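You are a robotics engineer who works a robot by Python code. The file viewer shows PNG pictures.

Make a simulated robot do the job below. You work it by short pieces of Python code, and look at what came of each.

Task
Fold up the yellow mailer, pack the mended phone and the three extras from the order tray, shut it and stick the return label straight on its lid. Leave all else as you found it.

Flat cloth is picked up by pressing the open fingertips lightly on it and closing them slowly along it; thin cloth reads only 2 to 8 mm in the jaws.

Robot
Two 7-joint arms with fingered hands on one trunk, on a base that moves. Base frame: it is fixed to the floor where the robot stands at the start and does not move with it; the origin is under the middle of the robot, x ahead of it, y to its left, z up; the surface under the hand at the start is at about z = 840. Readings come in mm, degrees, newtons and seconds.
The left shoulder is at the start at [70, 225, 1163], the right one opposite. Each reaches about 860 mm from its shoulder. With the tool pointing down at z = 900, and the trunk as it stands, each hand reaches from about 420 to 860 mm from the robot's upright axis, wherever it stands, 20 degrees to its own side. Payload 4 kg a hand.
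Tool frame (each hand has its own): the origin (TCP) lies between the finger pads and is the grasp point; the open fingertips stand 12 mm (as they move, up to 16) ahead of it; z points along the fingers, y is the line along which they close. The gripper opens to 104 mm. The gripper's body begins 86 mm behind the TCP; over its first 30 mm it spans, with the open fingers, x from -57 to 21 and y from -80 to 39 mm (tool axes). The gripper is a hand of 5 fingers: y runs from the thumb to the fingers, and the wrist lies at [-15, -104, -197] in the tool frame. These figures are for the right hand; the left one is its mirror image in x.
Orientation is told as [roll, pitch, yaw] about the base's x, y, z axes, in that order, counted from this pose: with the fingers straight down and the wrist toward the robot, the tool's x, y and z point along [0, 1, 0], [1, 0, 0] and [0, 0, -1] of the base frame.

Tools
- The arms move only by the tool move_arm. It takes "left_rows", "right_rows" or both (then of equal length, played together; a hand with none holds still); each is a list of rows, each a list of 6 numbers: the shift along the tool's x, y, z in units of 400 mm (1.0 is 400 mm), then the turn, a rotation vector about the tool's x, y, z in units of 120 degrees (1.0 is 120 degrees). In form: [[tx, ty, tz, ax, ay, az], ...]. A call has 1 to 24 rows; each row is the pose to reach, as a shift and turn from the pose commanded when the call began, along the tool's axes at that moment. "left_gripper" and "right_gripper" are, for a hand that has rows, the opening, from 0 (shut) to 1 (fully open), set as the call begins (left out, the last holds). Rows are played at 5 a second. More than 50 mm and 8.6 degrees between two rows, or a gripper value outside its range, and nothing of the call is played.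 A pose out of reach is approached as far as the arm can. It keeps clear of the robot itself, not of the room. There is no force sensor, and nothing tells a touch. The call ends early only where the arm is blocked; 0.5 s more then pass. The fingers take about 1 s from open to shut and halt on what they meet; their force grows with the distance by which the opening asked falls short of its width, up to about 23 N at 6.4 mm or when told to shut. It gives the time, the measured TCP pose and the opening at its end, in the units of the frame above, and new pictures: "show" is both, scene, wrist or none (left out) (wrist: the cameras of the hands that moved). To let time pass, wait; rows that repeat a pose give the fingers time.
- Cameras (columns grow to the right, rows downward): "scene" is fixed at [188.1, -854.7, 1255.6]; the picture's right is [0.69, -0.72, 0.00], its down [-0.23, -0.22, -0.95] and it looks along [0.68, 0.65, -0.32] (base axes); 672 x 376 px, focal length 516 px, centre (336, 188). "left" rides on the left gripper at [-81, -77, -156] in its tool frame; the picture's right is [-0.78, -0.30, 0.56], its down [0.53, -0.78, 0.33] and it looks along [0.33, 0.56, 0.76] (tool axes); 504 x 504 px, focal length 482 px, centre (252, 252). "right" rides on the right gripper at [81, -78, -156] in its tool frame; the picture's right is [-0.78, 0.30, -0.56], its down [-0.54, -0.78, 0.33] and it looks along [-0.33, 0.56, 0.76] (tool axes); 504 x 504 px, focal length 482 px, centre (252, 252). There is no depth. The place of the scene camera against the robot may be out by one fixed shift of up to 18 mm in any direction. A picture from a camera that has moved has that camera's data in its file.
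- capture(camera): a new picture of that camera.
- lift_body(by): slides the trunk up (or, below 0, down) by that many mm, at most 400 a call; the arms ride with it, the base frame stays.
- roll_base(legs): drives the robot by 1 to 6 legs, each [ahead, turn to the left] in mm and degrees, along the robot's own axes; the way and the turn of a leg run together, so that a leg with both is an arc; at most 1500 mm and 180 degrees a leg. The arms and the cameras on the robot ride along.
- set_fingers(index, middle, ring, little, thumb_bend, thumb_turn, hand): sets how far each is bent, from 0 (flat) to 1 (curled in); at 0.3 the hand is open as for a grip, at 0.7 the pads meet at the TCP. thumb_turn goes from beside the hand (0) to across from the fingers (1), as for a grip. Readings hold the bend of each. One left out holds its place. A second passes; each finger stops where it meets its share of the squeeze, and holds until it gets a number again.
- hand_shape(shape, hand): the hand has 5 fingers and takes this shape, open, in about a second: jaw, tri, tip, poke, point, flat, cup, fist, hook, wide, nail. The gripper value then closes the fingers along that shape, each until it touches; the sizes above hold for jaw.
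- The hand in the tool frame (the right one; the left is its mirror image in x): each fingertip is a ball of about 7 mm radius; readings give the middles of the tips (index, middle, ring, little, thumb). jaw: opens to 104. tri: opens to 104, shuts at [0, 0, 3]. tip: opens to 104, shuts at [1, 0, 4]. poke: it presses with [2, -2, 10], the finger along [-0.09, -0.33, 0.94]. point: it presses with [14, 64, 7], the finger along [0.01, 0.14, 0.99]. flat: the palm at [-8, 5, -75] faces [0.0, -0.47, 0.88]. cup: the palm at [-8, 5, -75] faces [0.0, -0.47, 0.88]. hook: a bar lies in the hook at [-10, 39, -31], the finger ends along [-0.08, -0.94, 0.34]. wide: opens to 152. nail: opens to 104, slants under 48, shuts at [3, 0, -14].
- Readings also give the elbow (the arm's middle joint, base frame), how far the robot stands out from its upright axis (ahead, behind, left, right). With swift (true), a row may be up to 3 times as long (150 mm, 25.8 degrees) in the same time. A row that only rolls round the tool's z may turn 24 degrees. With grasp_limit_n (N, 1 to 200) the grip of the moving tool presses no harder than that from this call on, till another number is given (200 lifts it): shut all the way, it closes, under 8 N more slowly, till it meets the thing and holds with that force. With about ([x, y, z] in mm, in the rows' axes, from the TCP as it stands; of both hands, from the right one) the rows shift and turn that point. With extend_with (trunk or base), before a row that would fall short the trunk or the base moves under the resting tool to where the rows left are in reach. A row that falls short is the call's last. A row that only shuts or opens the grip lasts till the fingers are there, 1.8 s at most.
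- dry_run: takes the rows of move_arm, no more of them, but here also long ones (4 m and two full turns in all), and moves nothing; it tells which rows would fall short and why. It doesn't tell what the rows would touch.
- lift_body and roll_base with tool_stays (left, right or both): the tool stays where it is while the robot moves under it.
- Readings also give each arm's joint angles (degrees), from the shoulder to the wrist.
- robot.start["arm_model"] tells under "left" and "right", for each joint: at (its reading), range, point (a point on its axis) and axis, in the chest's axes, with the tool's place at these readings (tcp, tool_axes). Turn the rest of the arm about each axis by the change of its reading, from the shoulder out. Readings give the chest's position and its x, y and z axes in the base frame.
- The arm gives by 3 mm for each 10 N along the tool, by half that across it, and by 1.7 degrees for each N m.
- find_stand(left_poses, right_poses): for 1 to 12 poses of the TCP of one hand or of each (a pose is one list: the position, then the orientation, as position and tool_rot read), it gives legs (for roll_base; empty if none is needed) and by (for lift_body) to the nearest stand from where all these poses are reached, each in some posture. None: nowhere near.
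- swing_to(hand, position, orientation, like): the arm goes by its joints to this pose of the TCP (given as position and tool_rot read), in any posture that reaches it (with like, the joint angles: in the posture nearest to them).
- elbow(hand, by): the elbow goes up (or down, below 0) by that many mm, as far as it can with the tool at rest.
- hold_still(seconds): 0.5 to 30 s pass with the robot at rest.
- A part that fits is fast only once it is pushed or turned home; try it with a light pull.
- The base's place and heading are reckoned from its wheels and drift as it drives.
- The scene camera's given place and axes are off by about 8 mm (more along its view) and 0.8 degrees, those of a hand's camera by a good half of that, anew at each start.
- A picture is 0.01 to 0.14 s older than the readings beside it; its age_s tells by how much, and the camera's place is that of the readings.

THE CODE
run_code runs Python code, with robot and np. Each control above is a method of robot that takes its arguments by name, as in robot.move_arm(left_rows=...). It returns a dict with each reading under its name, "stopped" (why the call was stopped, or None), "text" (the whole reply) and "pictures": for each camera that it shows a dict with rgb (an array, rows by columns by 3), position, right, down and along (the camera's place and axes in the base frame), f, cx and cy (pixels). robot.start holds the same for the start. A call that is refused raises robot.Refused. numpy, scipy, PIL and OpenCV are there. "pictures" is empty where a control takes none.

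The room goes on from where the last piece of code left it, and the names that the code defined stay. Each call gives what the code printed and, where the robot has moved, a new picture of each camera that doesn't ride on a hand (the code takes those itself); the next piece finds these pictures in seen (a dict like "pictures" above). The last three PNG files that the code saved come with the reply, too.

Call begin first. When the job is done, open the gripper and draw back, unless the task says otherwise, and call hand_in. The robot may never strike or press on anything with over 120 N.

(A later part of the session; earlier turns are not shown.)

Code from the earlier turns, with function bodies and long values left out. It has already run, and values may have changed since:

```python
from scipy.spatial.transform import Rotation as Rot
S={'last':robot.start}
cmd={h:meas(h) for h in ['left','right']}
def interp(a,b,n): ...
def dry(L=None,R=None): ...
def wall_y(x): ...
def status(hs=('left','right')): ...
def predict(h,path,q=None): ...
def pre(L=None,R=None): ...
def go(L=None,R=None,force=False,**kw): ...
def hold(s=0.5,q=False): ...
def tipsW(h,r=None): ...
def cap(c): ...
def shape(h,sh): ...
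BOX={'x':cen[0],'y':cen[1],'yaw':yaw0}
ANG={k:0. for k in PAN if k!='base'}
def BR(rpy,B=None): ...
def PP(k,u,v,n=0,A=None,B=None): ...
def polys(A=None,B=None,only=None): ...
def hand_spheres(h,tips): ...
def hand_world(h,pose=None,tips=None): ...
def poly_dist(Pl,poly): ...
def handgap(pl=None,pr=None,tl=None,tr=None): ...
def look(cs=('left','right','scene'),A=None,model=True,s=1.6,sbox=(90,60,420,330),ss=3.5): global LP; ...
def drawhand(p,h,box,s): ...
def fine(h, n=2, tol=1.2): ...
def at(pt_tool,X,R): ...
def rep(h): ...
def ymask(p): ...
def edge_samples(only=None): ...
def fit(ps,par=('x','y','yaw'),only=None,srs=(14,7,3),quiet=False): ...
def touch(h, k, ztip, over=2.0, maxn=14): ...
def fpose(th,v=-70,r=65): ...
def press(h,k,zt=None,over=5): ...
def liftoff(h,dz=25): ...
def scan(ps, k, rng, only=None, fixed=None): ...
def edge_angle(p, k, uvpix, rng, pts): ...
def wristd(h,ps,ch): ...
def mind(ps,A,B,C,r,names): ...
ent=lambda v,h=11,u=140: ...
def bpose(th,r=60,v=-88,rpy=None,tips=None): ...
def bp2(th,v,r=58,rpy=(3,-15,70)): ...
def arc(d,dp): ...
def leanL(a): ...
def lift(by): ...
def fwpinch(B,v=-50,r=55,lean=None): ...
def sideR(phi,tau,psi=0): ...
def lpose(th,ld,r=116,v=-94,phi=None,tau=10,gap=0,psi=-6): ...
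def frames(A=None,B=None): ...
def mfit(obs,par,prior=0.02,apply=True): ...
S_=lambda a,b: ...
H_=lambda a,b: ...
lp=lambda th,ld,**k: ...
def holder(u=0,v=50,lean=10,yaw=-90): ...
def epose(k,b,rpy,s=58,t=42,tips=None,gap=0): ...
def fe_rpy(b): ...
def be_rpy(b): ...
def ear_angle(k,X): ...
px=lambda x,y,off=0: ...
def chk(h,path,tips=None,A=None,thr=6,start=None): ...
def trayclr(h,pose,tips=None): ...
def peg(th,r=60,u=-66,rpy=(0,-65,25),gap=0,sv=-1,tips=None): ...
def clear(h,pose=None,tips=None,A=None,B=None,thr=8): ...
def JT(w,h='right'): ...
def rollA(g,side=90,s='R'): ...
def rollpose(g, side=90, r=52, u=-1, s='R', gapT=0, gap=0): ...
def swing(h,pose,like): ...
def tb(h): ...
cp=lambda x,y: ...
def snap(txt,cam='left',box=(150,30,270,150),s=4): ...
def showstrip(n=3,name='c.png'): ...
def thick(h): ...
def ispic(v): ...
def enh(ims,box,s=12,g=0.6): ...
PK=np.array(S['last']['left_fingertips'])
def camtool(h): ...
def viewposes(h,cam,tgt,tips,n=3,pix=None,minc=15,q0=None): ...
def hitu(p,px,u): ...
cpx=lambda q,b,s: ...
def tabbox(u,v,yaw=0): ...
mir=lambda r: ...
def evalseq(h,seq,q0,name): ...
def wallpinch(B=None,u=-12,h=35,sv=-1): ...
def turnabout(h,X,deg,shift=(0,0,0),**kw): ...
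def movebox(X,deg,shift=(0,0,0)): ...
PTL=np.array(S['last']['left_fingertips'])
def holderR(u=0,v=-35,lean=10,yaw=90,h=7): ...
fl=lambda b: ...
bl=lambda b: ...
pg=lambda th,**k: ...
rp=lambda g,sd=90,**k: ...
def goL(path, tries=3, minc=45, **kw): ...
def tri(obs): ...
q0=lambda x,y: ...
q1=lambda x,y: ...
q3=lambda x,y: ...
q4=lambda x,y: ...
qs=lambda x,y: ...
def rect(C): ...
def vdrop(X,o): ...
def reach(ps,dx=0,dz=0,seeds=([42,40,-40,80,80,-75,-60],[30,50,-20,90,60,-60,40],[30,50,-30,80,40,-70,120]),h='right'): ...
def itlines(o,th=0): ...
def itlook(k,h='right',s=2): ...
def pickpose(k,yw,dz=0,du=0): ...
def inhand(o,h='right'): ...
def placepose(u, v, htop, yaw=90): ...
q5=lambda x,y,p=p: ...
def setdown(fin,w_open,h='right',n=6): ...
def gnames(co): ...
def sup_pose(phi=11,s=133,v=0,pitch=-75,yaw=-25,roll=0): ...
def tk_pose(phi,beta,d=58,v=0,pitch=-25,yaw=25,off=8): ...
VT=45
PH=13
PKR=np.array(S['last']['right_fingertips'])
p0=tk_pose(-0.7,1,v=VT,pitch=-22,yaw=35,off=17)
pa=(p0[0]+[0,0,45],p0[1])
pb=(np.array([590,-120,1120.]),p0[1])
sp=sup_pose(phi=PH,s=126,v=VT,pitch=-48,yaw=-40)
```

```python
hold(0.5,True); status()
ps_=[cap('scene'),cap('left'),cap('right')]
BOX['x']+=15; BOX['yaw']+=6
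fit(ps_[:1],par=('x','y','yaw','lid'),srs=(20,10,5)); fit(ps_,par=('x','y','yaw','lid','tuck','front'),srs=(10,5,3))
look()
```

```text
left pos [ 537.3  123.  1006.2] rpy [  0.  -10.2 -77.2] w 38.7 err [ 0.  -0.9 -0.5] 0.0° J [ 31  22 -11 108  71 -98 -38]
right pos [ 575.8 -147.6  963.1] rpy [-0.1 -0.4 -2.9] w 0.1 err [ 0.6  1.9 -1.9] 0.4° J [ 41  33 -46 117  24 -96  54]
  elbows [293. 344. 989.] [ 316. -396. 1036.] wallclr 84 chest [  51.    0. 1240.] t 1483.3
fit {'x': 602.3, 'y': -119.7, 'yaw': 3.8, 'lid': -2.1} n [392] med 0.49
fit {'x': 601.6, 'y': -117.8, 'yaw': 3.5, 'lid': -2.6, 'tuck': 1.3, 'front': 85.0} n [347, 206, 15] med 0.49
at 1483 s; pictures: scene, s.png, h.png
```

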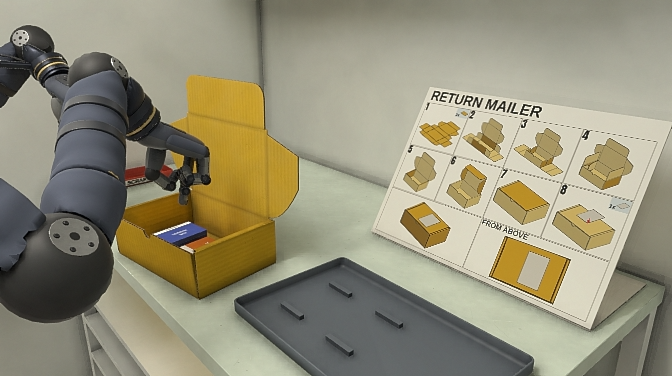

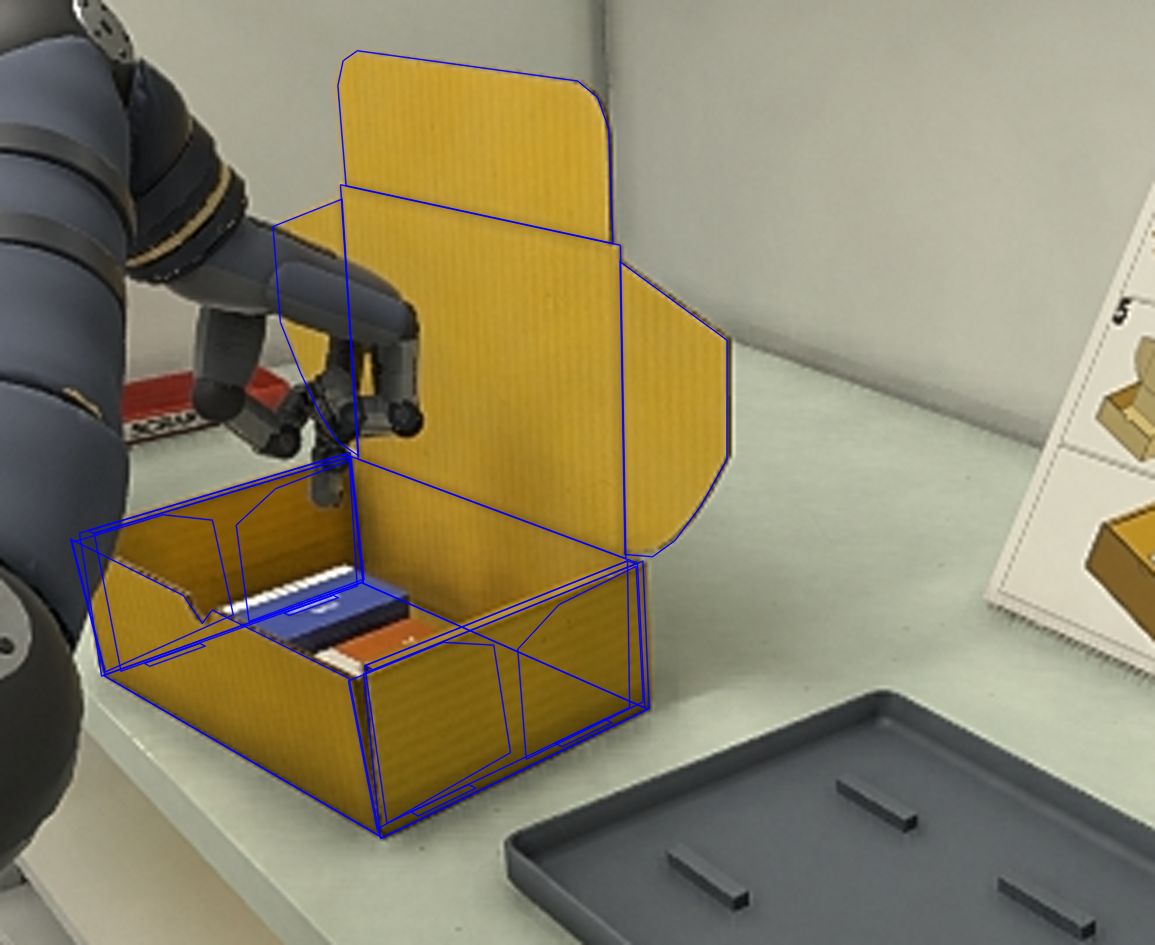

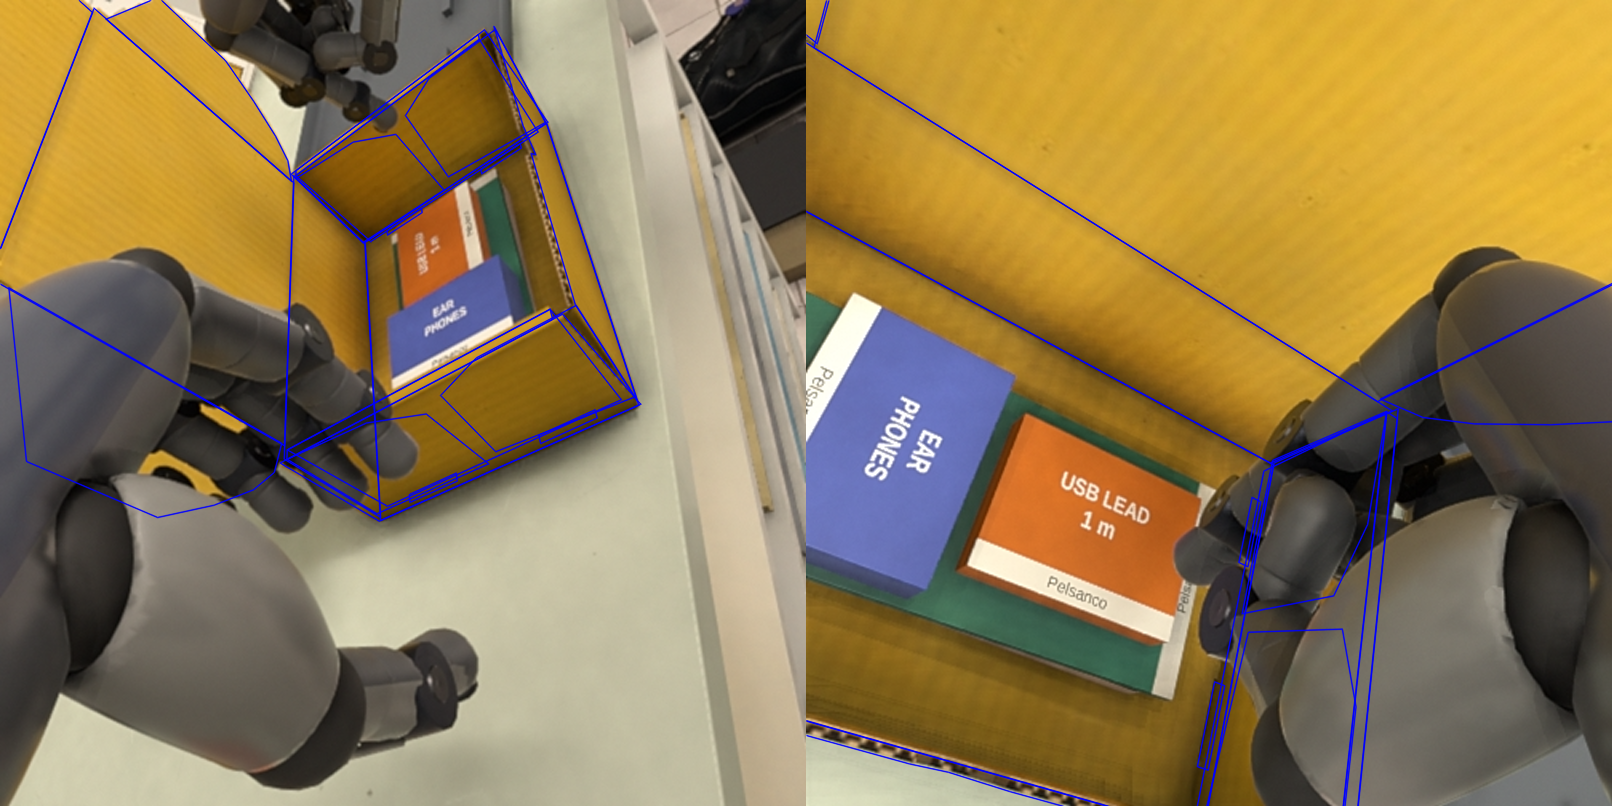

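```python
p0=tk_pose(ANG['lid'],1.3,v=VT,pitch=-22,yaw=30,off=17)
pa=(p0[0]+[0,0,45],p0[1]); pb=(np.array([590,-120,1120.]),p0[1])
print(chk('right',[pb,pa,p0],PKR,thr=15))
go(R=[pb,pa]); fine('right')
FLAT_L=np.array([[-20,112,-40],[5,115,-40],[30,110,-40],[55,90,-45],[-45,-10,-60.]])
print(clear('left',cmd['left'],FLAT_L,thr=40),handgap(cmd['left'],None,FLAT_L,None))
shape('left','point'); PTL=np.array(S['last']['left_fingertips'])
sp=sup_pose(phi=PH,s=126,v=VT,pitch=-48,yaw=-45); print(chk('left',[sp],PTL,thr=15)); pre(L=sp)
```

```text
{'hand': (143, 'i1', 'cam'), 'tuck': ('i3', 8.8)}
right pos [ 695.8  -70.  1175.3] rpy [ -0.2 -21.8  33.6] w 0.1 err [ 1.1  1.6 -0.2] 0.3° J [ 66  26 -40  97  51 -72  16]
  elbows [296. 344. 987.] [ 399. -361. 1132.] wallclr 83 chest [  49.   -0. 1241.] t 1486.0
{} (169, 'r3', 'i3')
{'hand': (120, 'i2', 'i3')}
pred left J [  8.  -6. -13. 108.  41. -43. -40.] maxerr 0.0 elbow [183. 184. 920.] minwallclr 98
at 1489 s; pictures: scene
```

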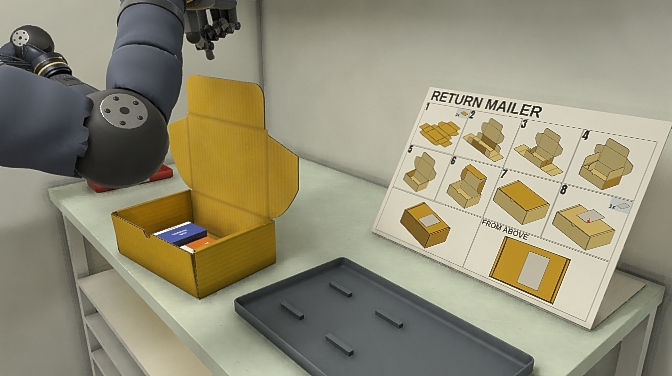

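```python
goL(sp); fine('left')
go(R=p0,step=15,quiet=True); fine('right'); status(); rep('left'); rep('right')
look(sbox=(90,0,420,310),ss=3.2)
```

```text
left pos [615.1 -31.7 987.5] rpy [ -0.1 -47.8 -41.3] w 96.3 err [ 1.2 -0.6 -1.6] 0.3° J [ 12   6 -24 108  37 -34 -22]
  elbows [205. 252. 922.] [ 397. -363. 1130.] wallclr 184 chest [ 4.900e+01 -1.000e+00  1.242e+03] t 1490.8
left pos [614.  -32.  988.2] rpy [ -0.1 -48.2 -41.3] w 96.3 err [ 0.1 -0.9 -0.9] 0.3° J [ 13   9 -26 108  35 -32 -18]
right pos [ 694.   -71.  1129.6] rpy [ -0.2 -21.8  33.7] w 0.1 err [-0.7  0.6 -0.9] 0.3° J [ 60  28 -41  99  48 -68  16]
  elbows [215. 264. 928.] [ 382. -368. 1103.] wallclr 171 chest [  49.   -0. 1242.] t 1494.1
left tips box [[36.9, 45.7, 189.9], [5.1, 71.6, 186.6]] tool [-14.2, 61.3, 0.7] [-18.2, 31.6, -27.5] lag [ 0.1 -0.9 -0.9]
right tips box [[94.6, 43.9, 283.7], [76.8, 37.6, 323.1]] tool [2.6, 0.1, 2.6] [6.0, -2.5, -40.9] lag [-0.7  0.6 -0.9]
at 1494 s; pictures: scene, s.png, h.png
```

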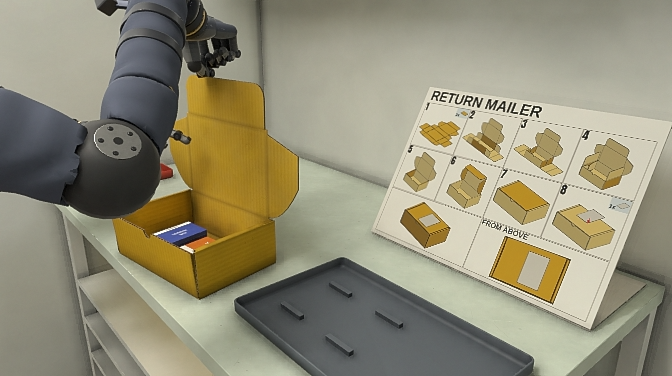

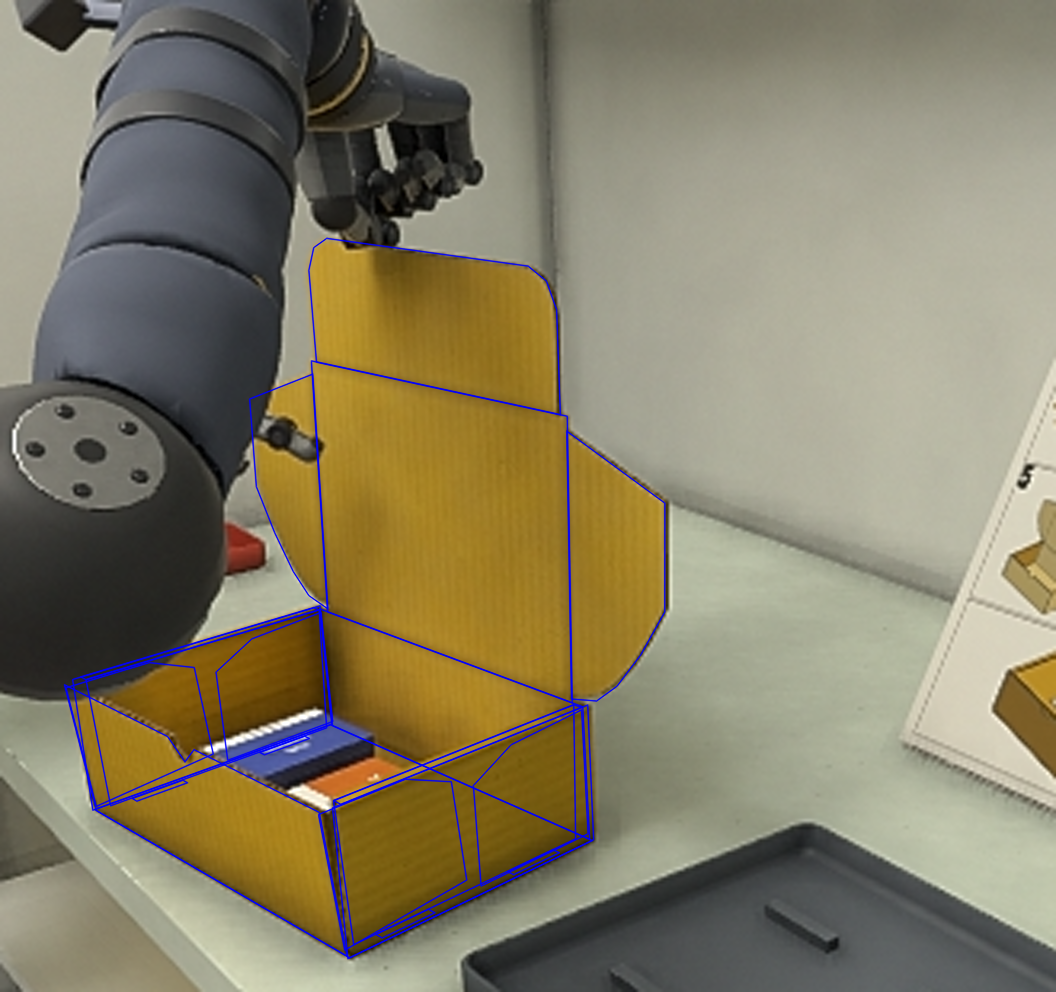

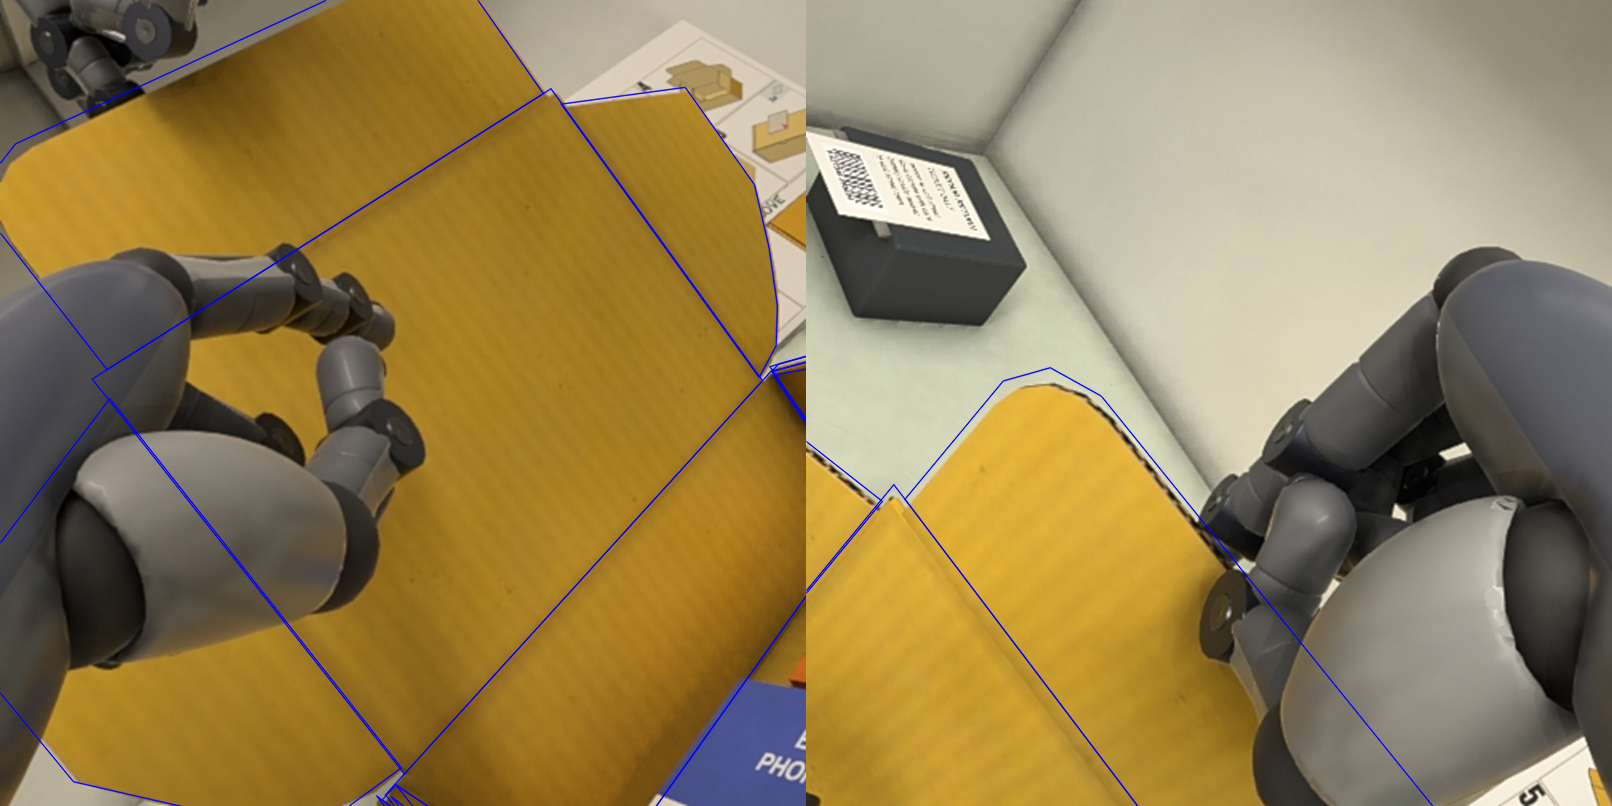

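```python
PKR=np.array(S['last']['right_fingertips'])
seq=[tk_pose(p_,1+4*(p_+2.6)/15.6,v=VT,pitch=-22,yaw=30,d=58) for p_ in (-2.6,1,5,9,13)]+[tk_pose(PH,b,v=VT,pitch=-22-b*0.1,yaw=30) for b in (12,19,26,33,40)]
go(R=seq,step=8); rep('left'); rep('right')
ANG.update(lid=13,tuck=40)
look(sbox=(90,0,420,310),ss=3.2)
```

```text
right pos [ 596.3  -76.8 1111.3] rpy [  0.  -25.9  33.6] w 0.1 err [-1.9 -1.   1.7] 0.2° J [ 48  37 -39 124  41 -68  28]
  elbows [211. 270. 928.] [ 329. -416. 1073.] wallclr 165 chest [ 5.000e+01 -1.000e+00  1.242e+03] t 1497.3
left tips box [[34.6, 45.0, 187.6], [3.1, 70.7, 186.0]] tool [-13.9, 59.8, 1.6] [-18.2, 31.6, -27.5] lag [-1.6 -1.8 -1.4]
right tips box [[2.8, 45.9, 265.7], [-23.3, 36.3, 303.5]] tool [1.2, 5.6, 5.1] [6.0, -2.5, -40.9] lag [-1.9 -1.   1.7]
at 1497 s; pictures: scene, s.png, h.png
```

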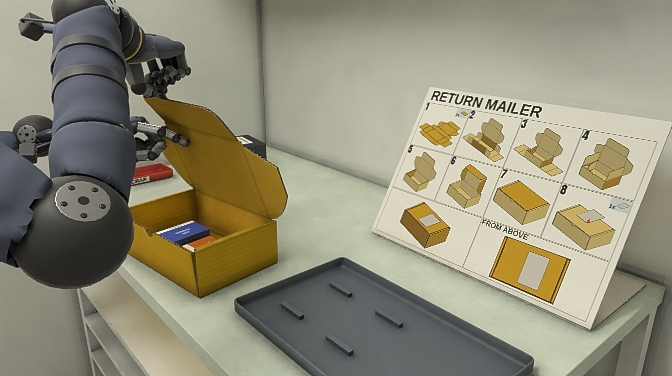

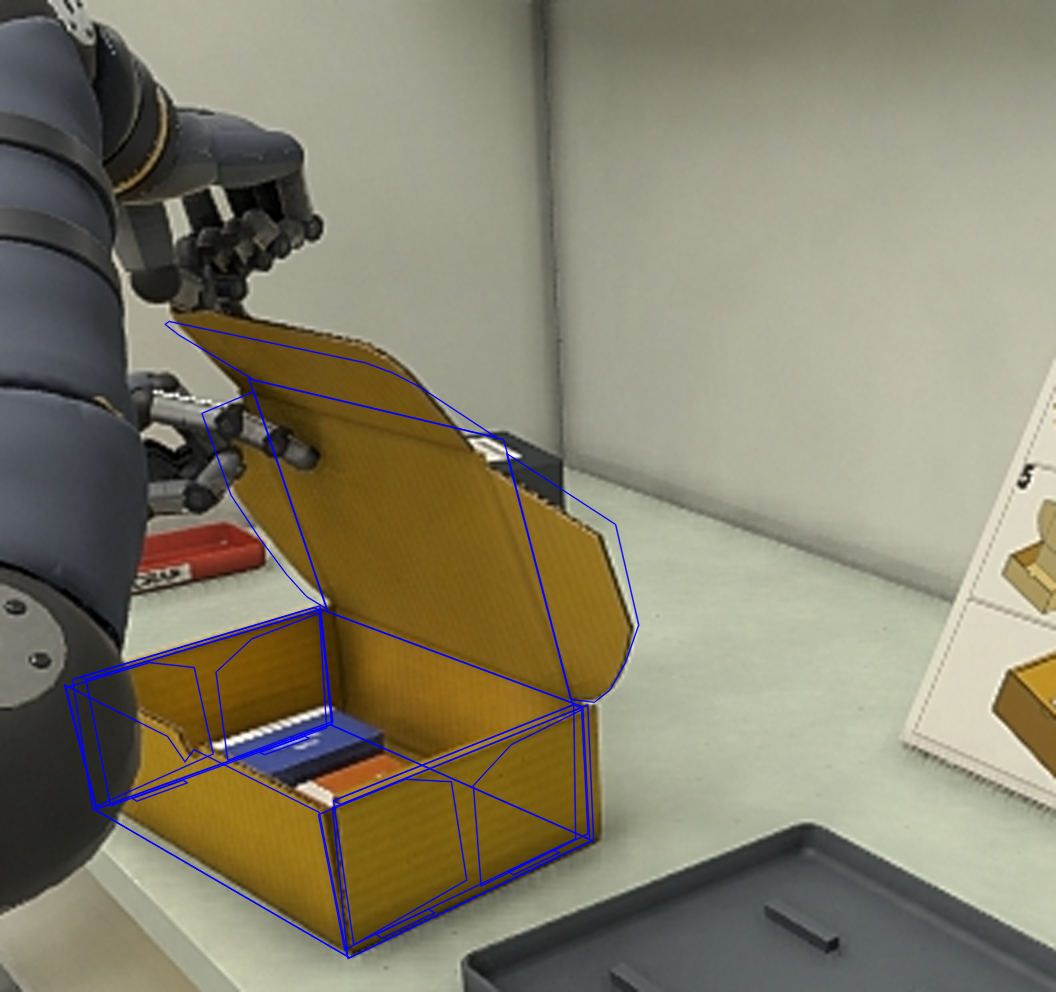

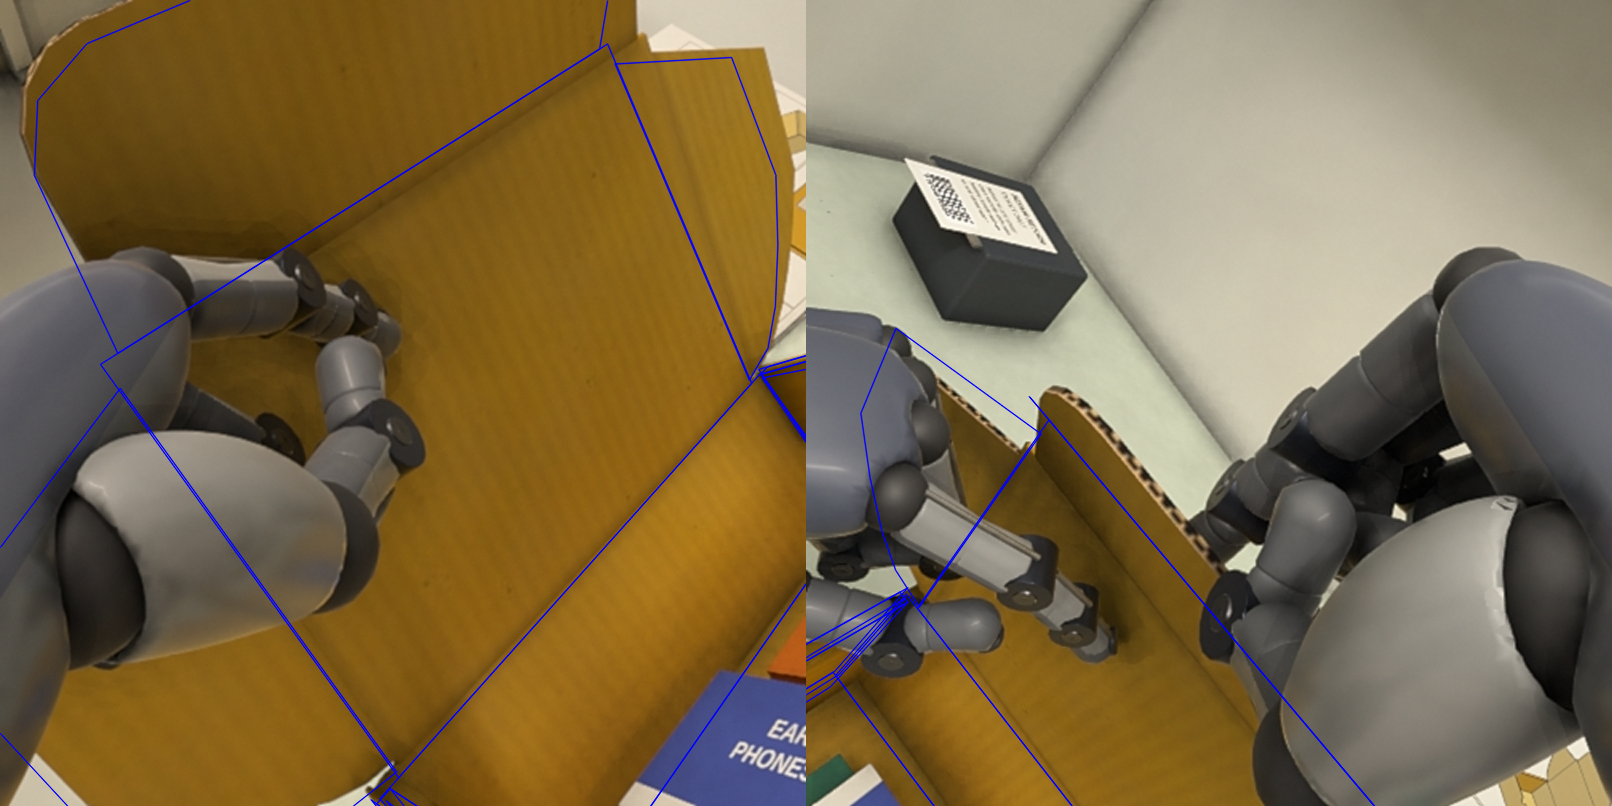

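```python
ANG.update(lid=19,tuck=22)
fit([LP['scene']],par=('x','y','yaw','lid','tuck'),srs=(12,7,4)); fit([LP['scene'],LP['left']],par=('x','y','yaw','lid','tuck','back'),srs=(10,5,3))
look(sbox=(90,0,420,310),ss=3.2); rep('left'); rep('right')
F_=frames()
for h_,k_ in (('left','lid'),('right','tuck')): print(h_,((tipsW(h_)[0]-F_[k_][1])@F_[k_][0]).round(1))
```

```text
fit {'x': 607.5, 'y': -118.5, 'yaw': 2.0, 'lid': 19.4, 'tuck': 19.3} n [355] med 0.40
fit {'x': 607.4, 'y': -118.9, 'yaw': 1.9, 'lid': 18.6, 'tuck': 19.7, 'back': 91.1} n [342, 45] med 0.47
left tips box [[27.6, 47.1, 187.6], [-4.6, 72.0, 186.0]] tool [-13.9, 59.8, 1.6] [-18.2, 31.6, -27.5] lag [-1.6 -1.8 -1.4]
right tips box [[-4.2, 47.3, 265.7], [-30.0, 37.0, 303.5]] tool [1.2, 5.6, 5.1] [6.0, -2.5, -40.9] lag [-1.9 -1.   1.7]
left [273.6  47.1   7.3]
right [358.3  47.3  -7.9]
at 1497 s; pictures: s.png, h.png
```

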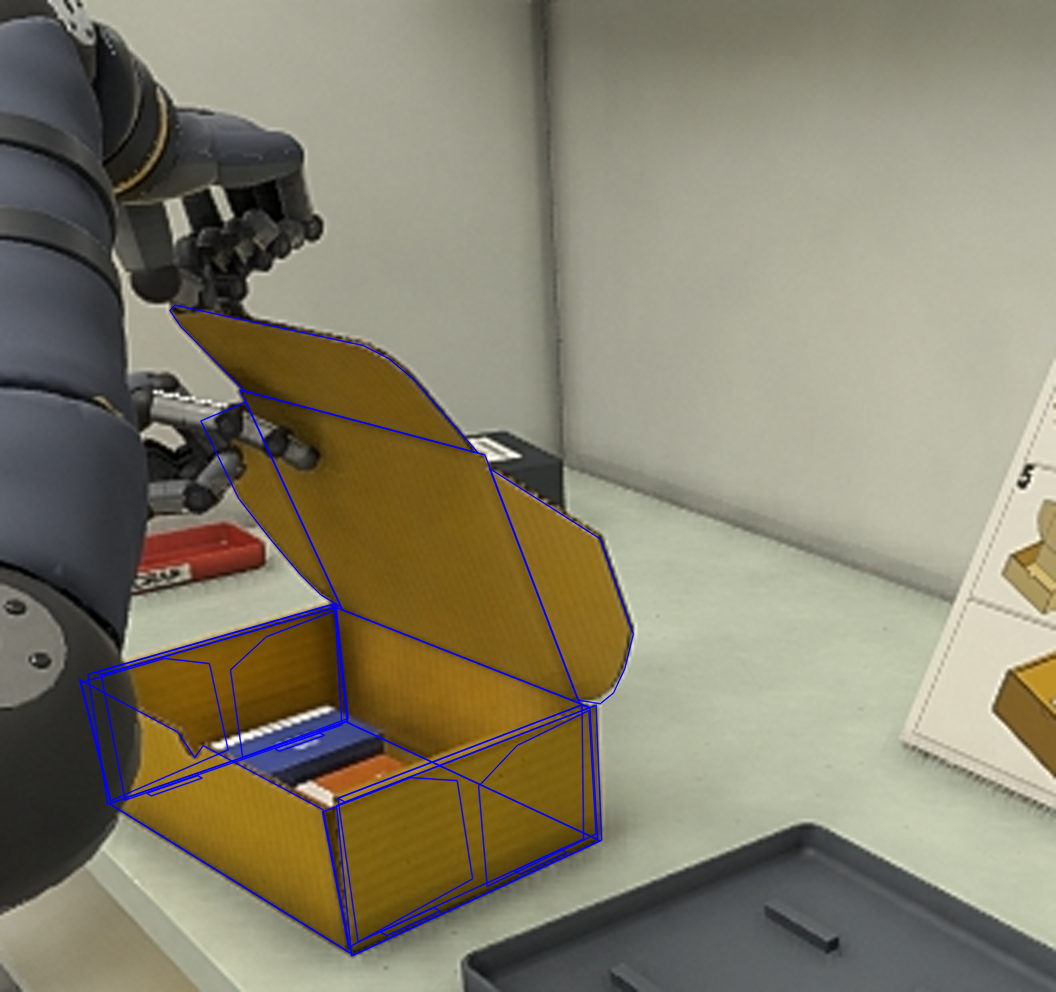

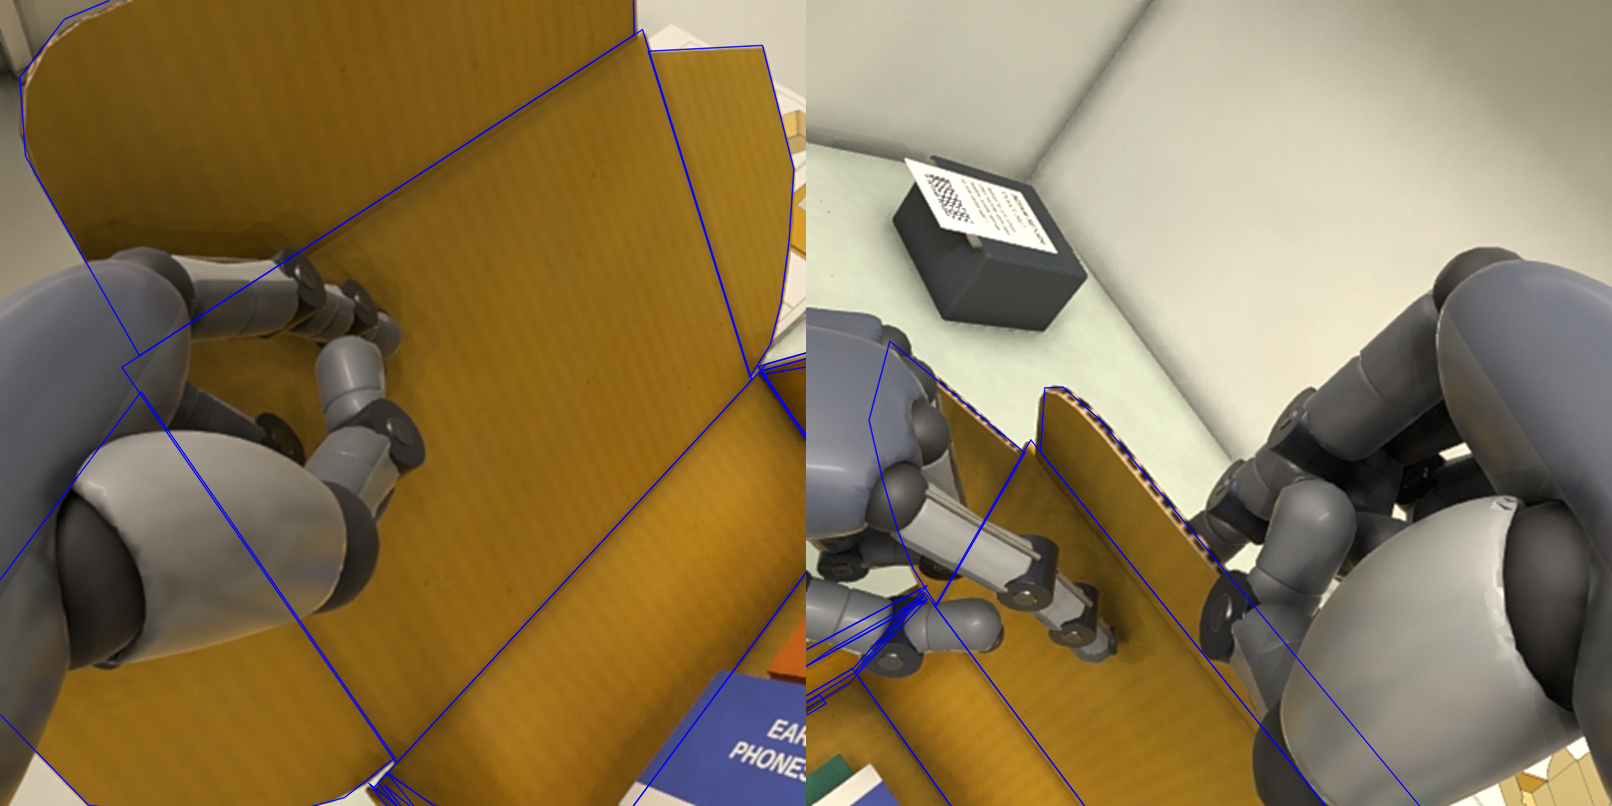

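```python
PH=18.6
F_=frames(); print(((cmd['right'][0]+cmd['right'][1]@PKR[0]-F_['tuck'][1])@F_['tuck'][0]).round(1))
seq=[tk_pose(PH,b,v=47,pitch=-26-(b-25)*0.1,yaw=31.6,d=d_) for b,d_ in ((30,54),(36,53),(42,52),(48,52),(54,51))]
print(handgap(None,seq[-1]),clear('left',None,None,{'tuck':54},thr=20))
go(R=seq,step=8)
def refit(par=('x','y','yaw','lid','tuck'),cs=('scene','left'),srs=(12,7,4,3),show=True,sbox=(90,0,420,310)):
    ps=[cap(c) for c in cs]; fit(ps[:1],par=par,srs=srs[:3],quiet=True); fit(ps,par=par,srs=srs[1:])
    if show: look(sbox=sbox,ss=3.2)
def inpanel(h,k,i=0):
    F=frames(); return ((tipsW(h)[i]-F[k][1])@F[k][0]).round(1)
ANG.update(tuck=43,lid=20); refit(); print(inpanel('left','lid'),inpanel('right','tuck')); rep('right')
```

```text
[359.4  46.2  -3.7]
(23, 'i1', 'i3') {'lid': ('i3', -0.7), 'tuck': ('i1', -4.5), 'wingL': ('l1', 8.9)}
right pos [ 581.9  -75.7 1088.5] rpy [  0.4 -29.1  33.3] w 0.1 err [-2.1 -0.2  2.5] 0.4° J [ 41  39 -38 128  35 -63  29]
  elbows [213. 268. 929.] [ 299. -423. 1053.] wallclr 167 chest [ 5.000e+01 -1.000e+00  1.242e+03] t 1498.8
fit {'x': 649.7, 'y': -105.6, 'yaw': 1.9, 'lid': 29.4, 'tuck': -1594.4} n [308, 8] med 0.53
[294.7  35.5  18.7] [226.8  33.8  -7.7]
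right tips box [[-69.0, 33.8, 242.7], [-88.6, 25.5, 279.6]] tool [2.6, -2.0, 1.5] [6.0, -2.5, -40.9] lag [-2.1 -0.2  2.5]
at 1499 s; pictures: scene, s.png, h.png
```

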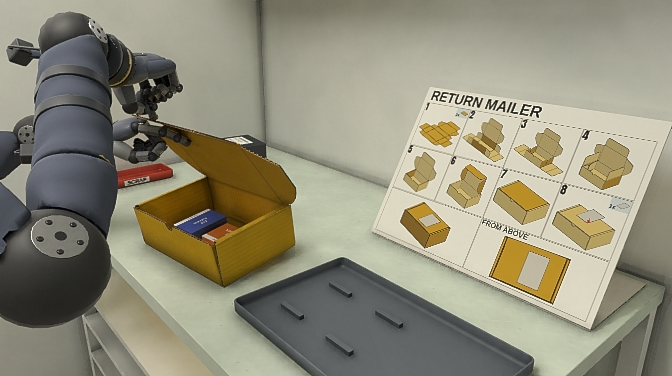

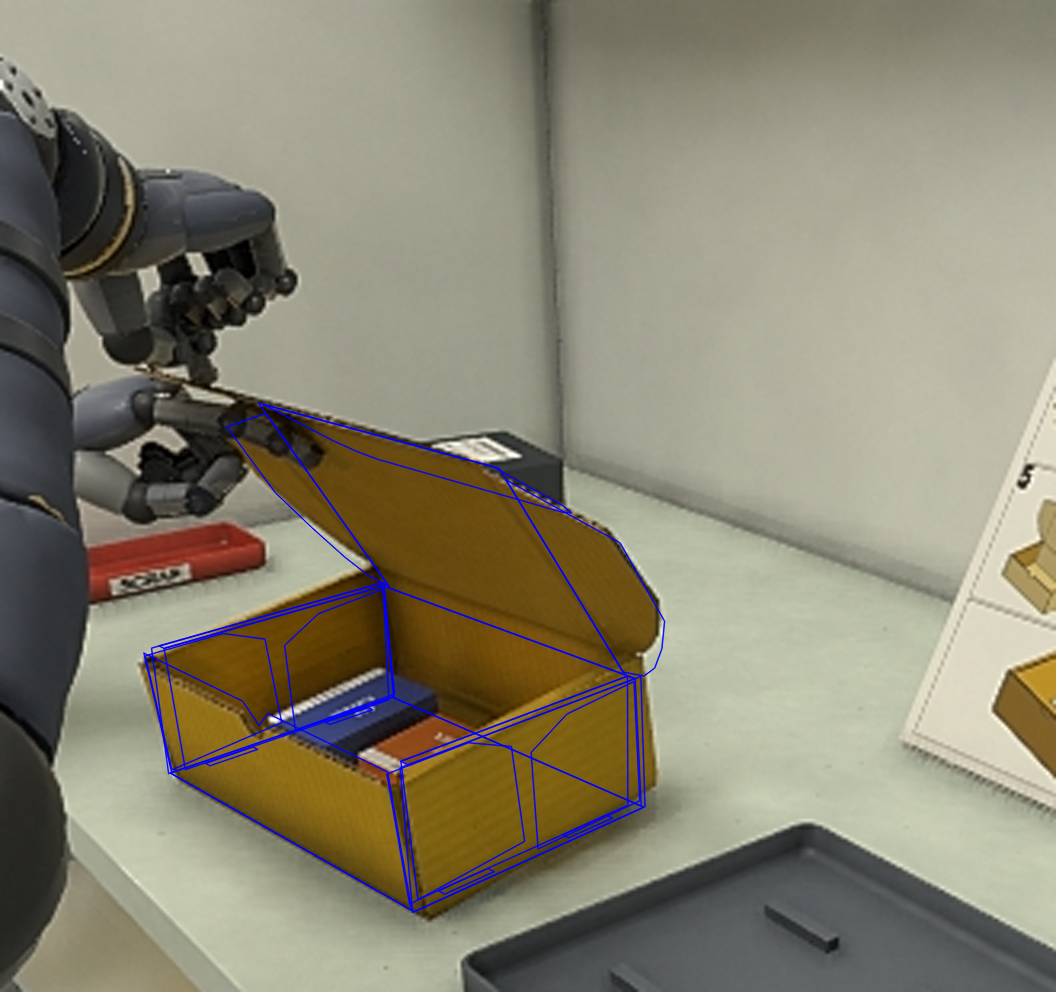

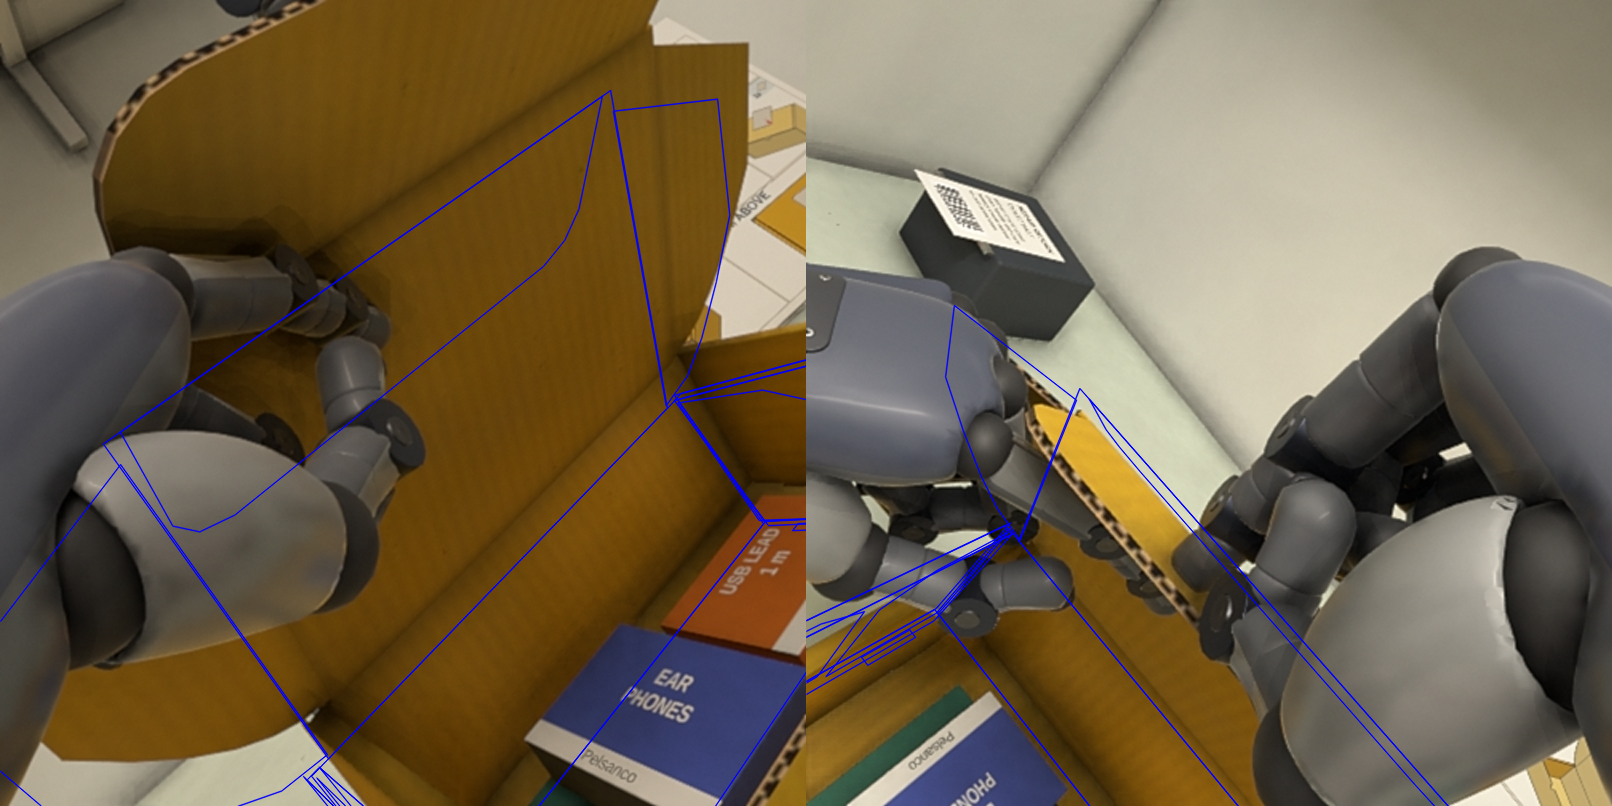

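```python
Pn,Rn=cmd['right']
go(R=[(Pn+np.array([8,0,14.]),Rn),(Pn+np.array([18,0,26.]),Rn),(Pn+np.array([32,0,40.]),Rn),(Pn+np.array([50,0,55.]),Rn)],step=3.5)
hold(1,True)
ANG.update(tuck=10,lid=15); BOX.update(x=650,y=-112,yaw=2)
look(sbox=(90,0,420,310),ss=3.2)
```

```text
right pos [ 632.   -76.1 1142.2] rpy [  0.3 -28.7  33.2] w 0.1 err [-2.  -0.6  1.2] 0.4° J [ 52  35 -38 117  44 -66  24]
  elbows [214. 268. 928.] [ 350. -405. 1084.] wallclr 167 chest [ 5.000e+01 -1.000e+00  1.242e+03] t 1503.7
at 1505 s; pictures: scene, s.png, h.png
```

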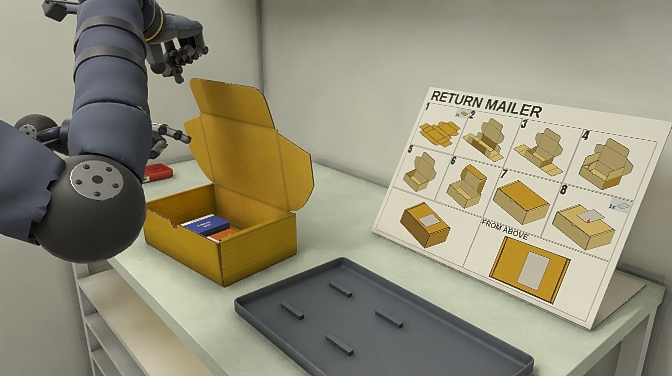

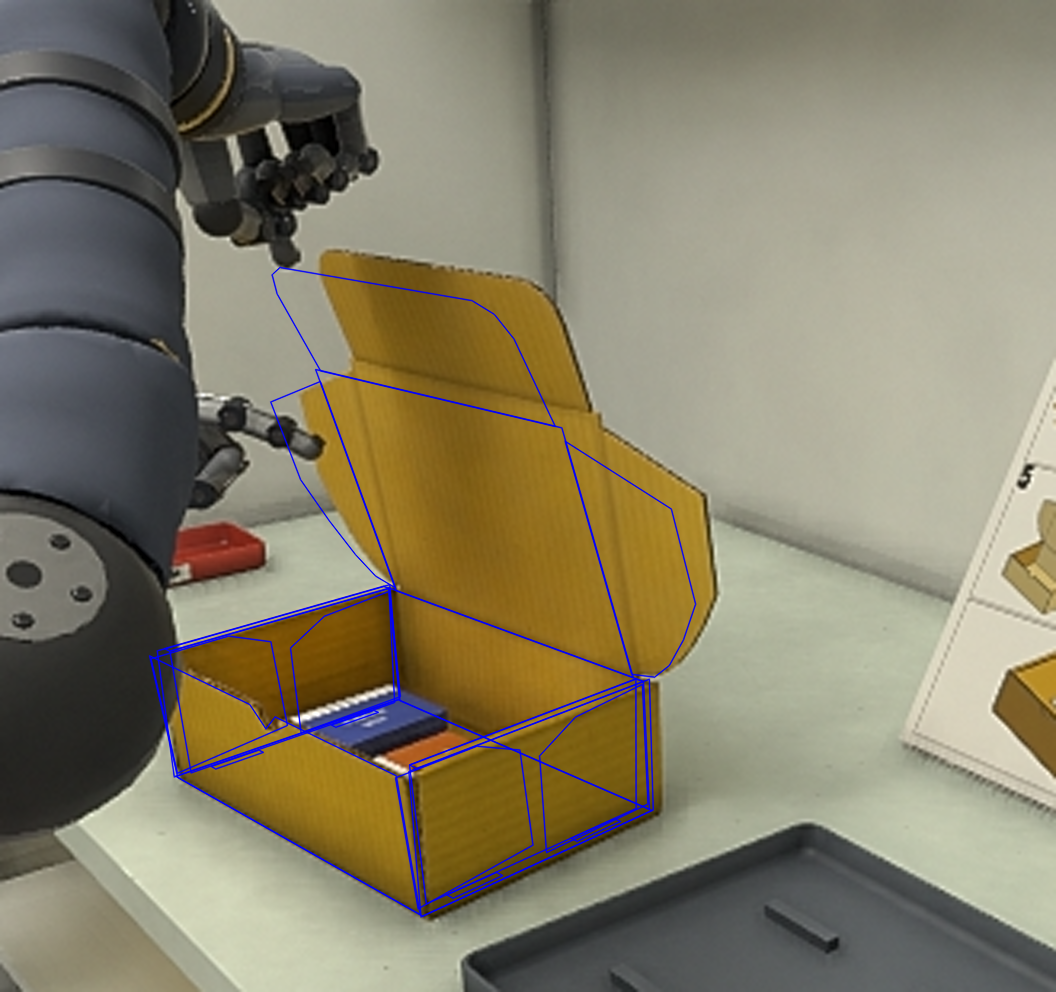

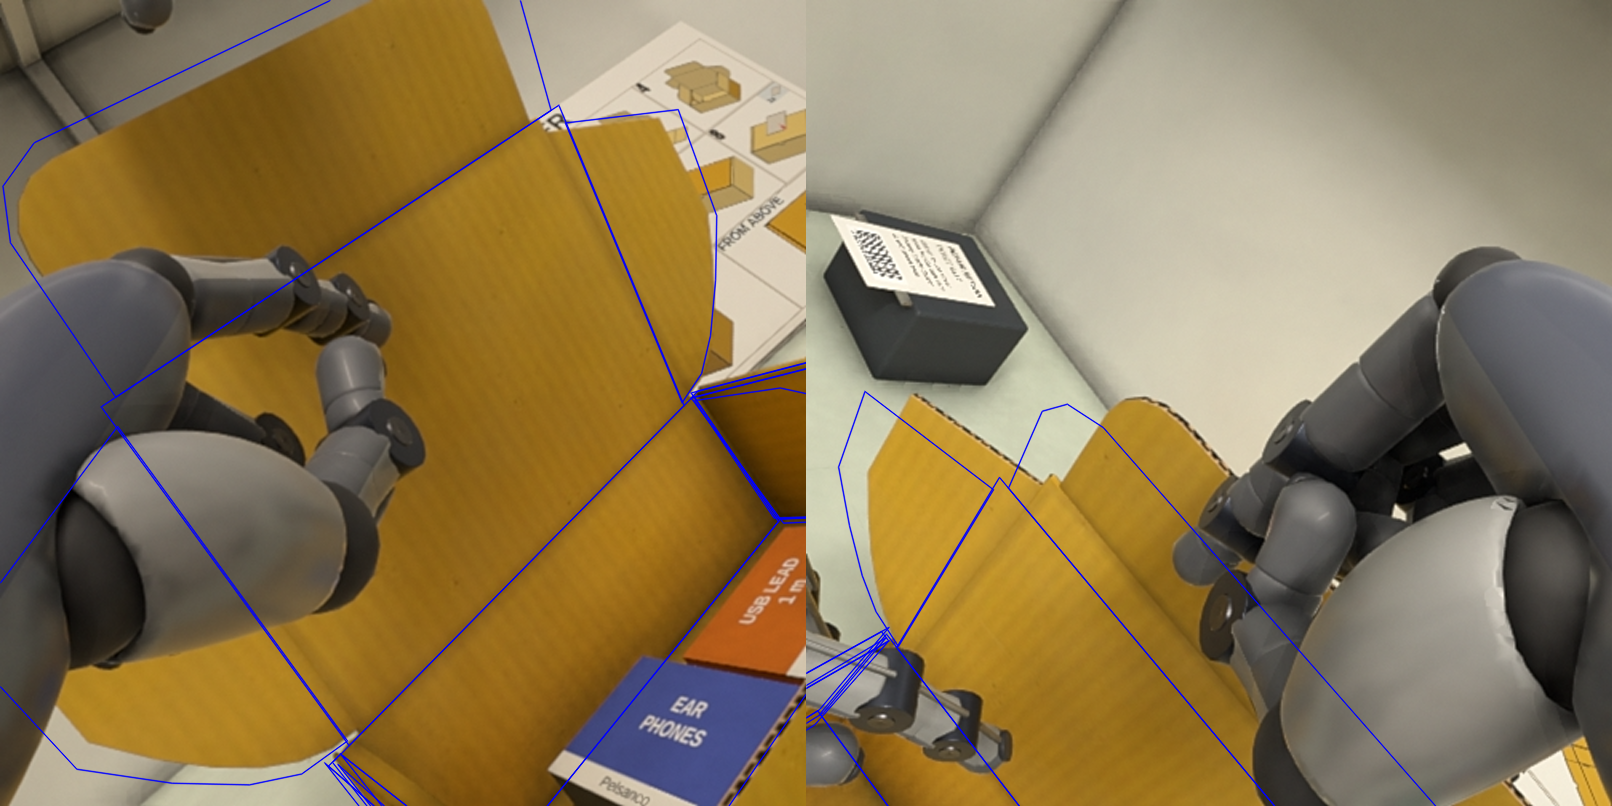

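```python
ANG.update(tuck=11,lid=6); BOX.update(x=653,y=-114,yaw=3)
refit(cs=('scene','left','right'),par=('x','y','yaw','lid','tuck'))
fit([LP['scene'],LP['left'],LP['right']],par=('x','y','yaw','lid','tuck','front','back'),srs=(5,3))
print(clear('left',thr=40),clear('right',thr=40))
```

```text
fit {'x': 651.2, 'y': -117.8, 'yaw': 1.9, 'lid': 7.2, 'tuck': 12.8} n [388, 93, 41] med 0.49
fit {'x': 651.0, 'y': -117.8, 'yaw': 1.8, 'lid': 6.6, 'tuck': 13.2, 'front': 85.4, 'back': 91.3} n [391, 93, 41] med 0.45
{} {'tuck': ('i3', 36.5)}
at 1505 s; pictures: s.png, h.png
```

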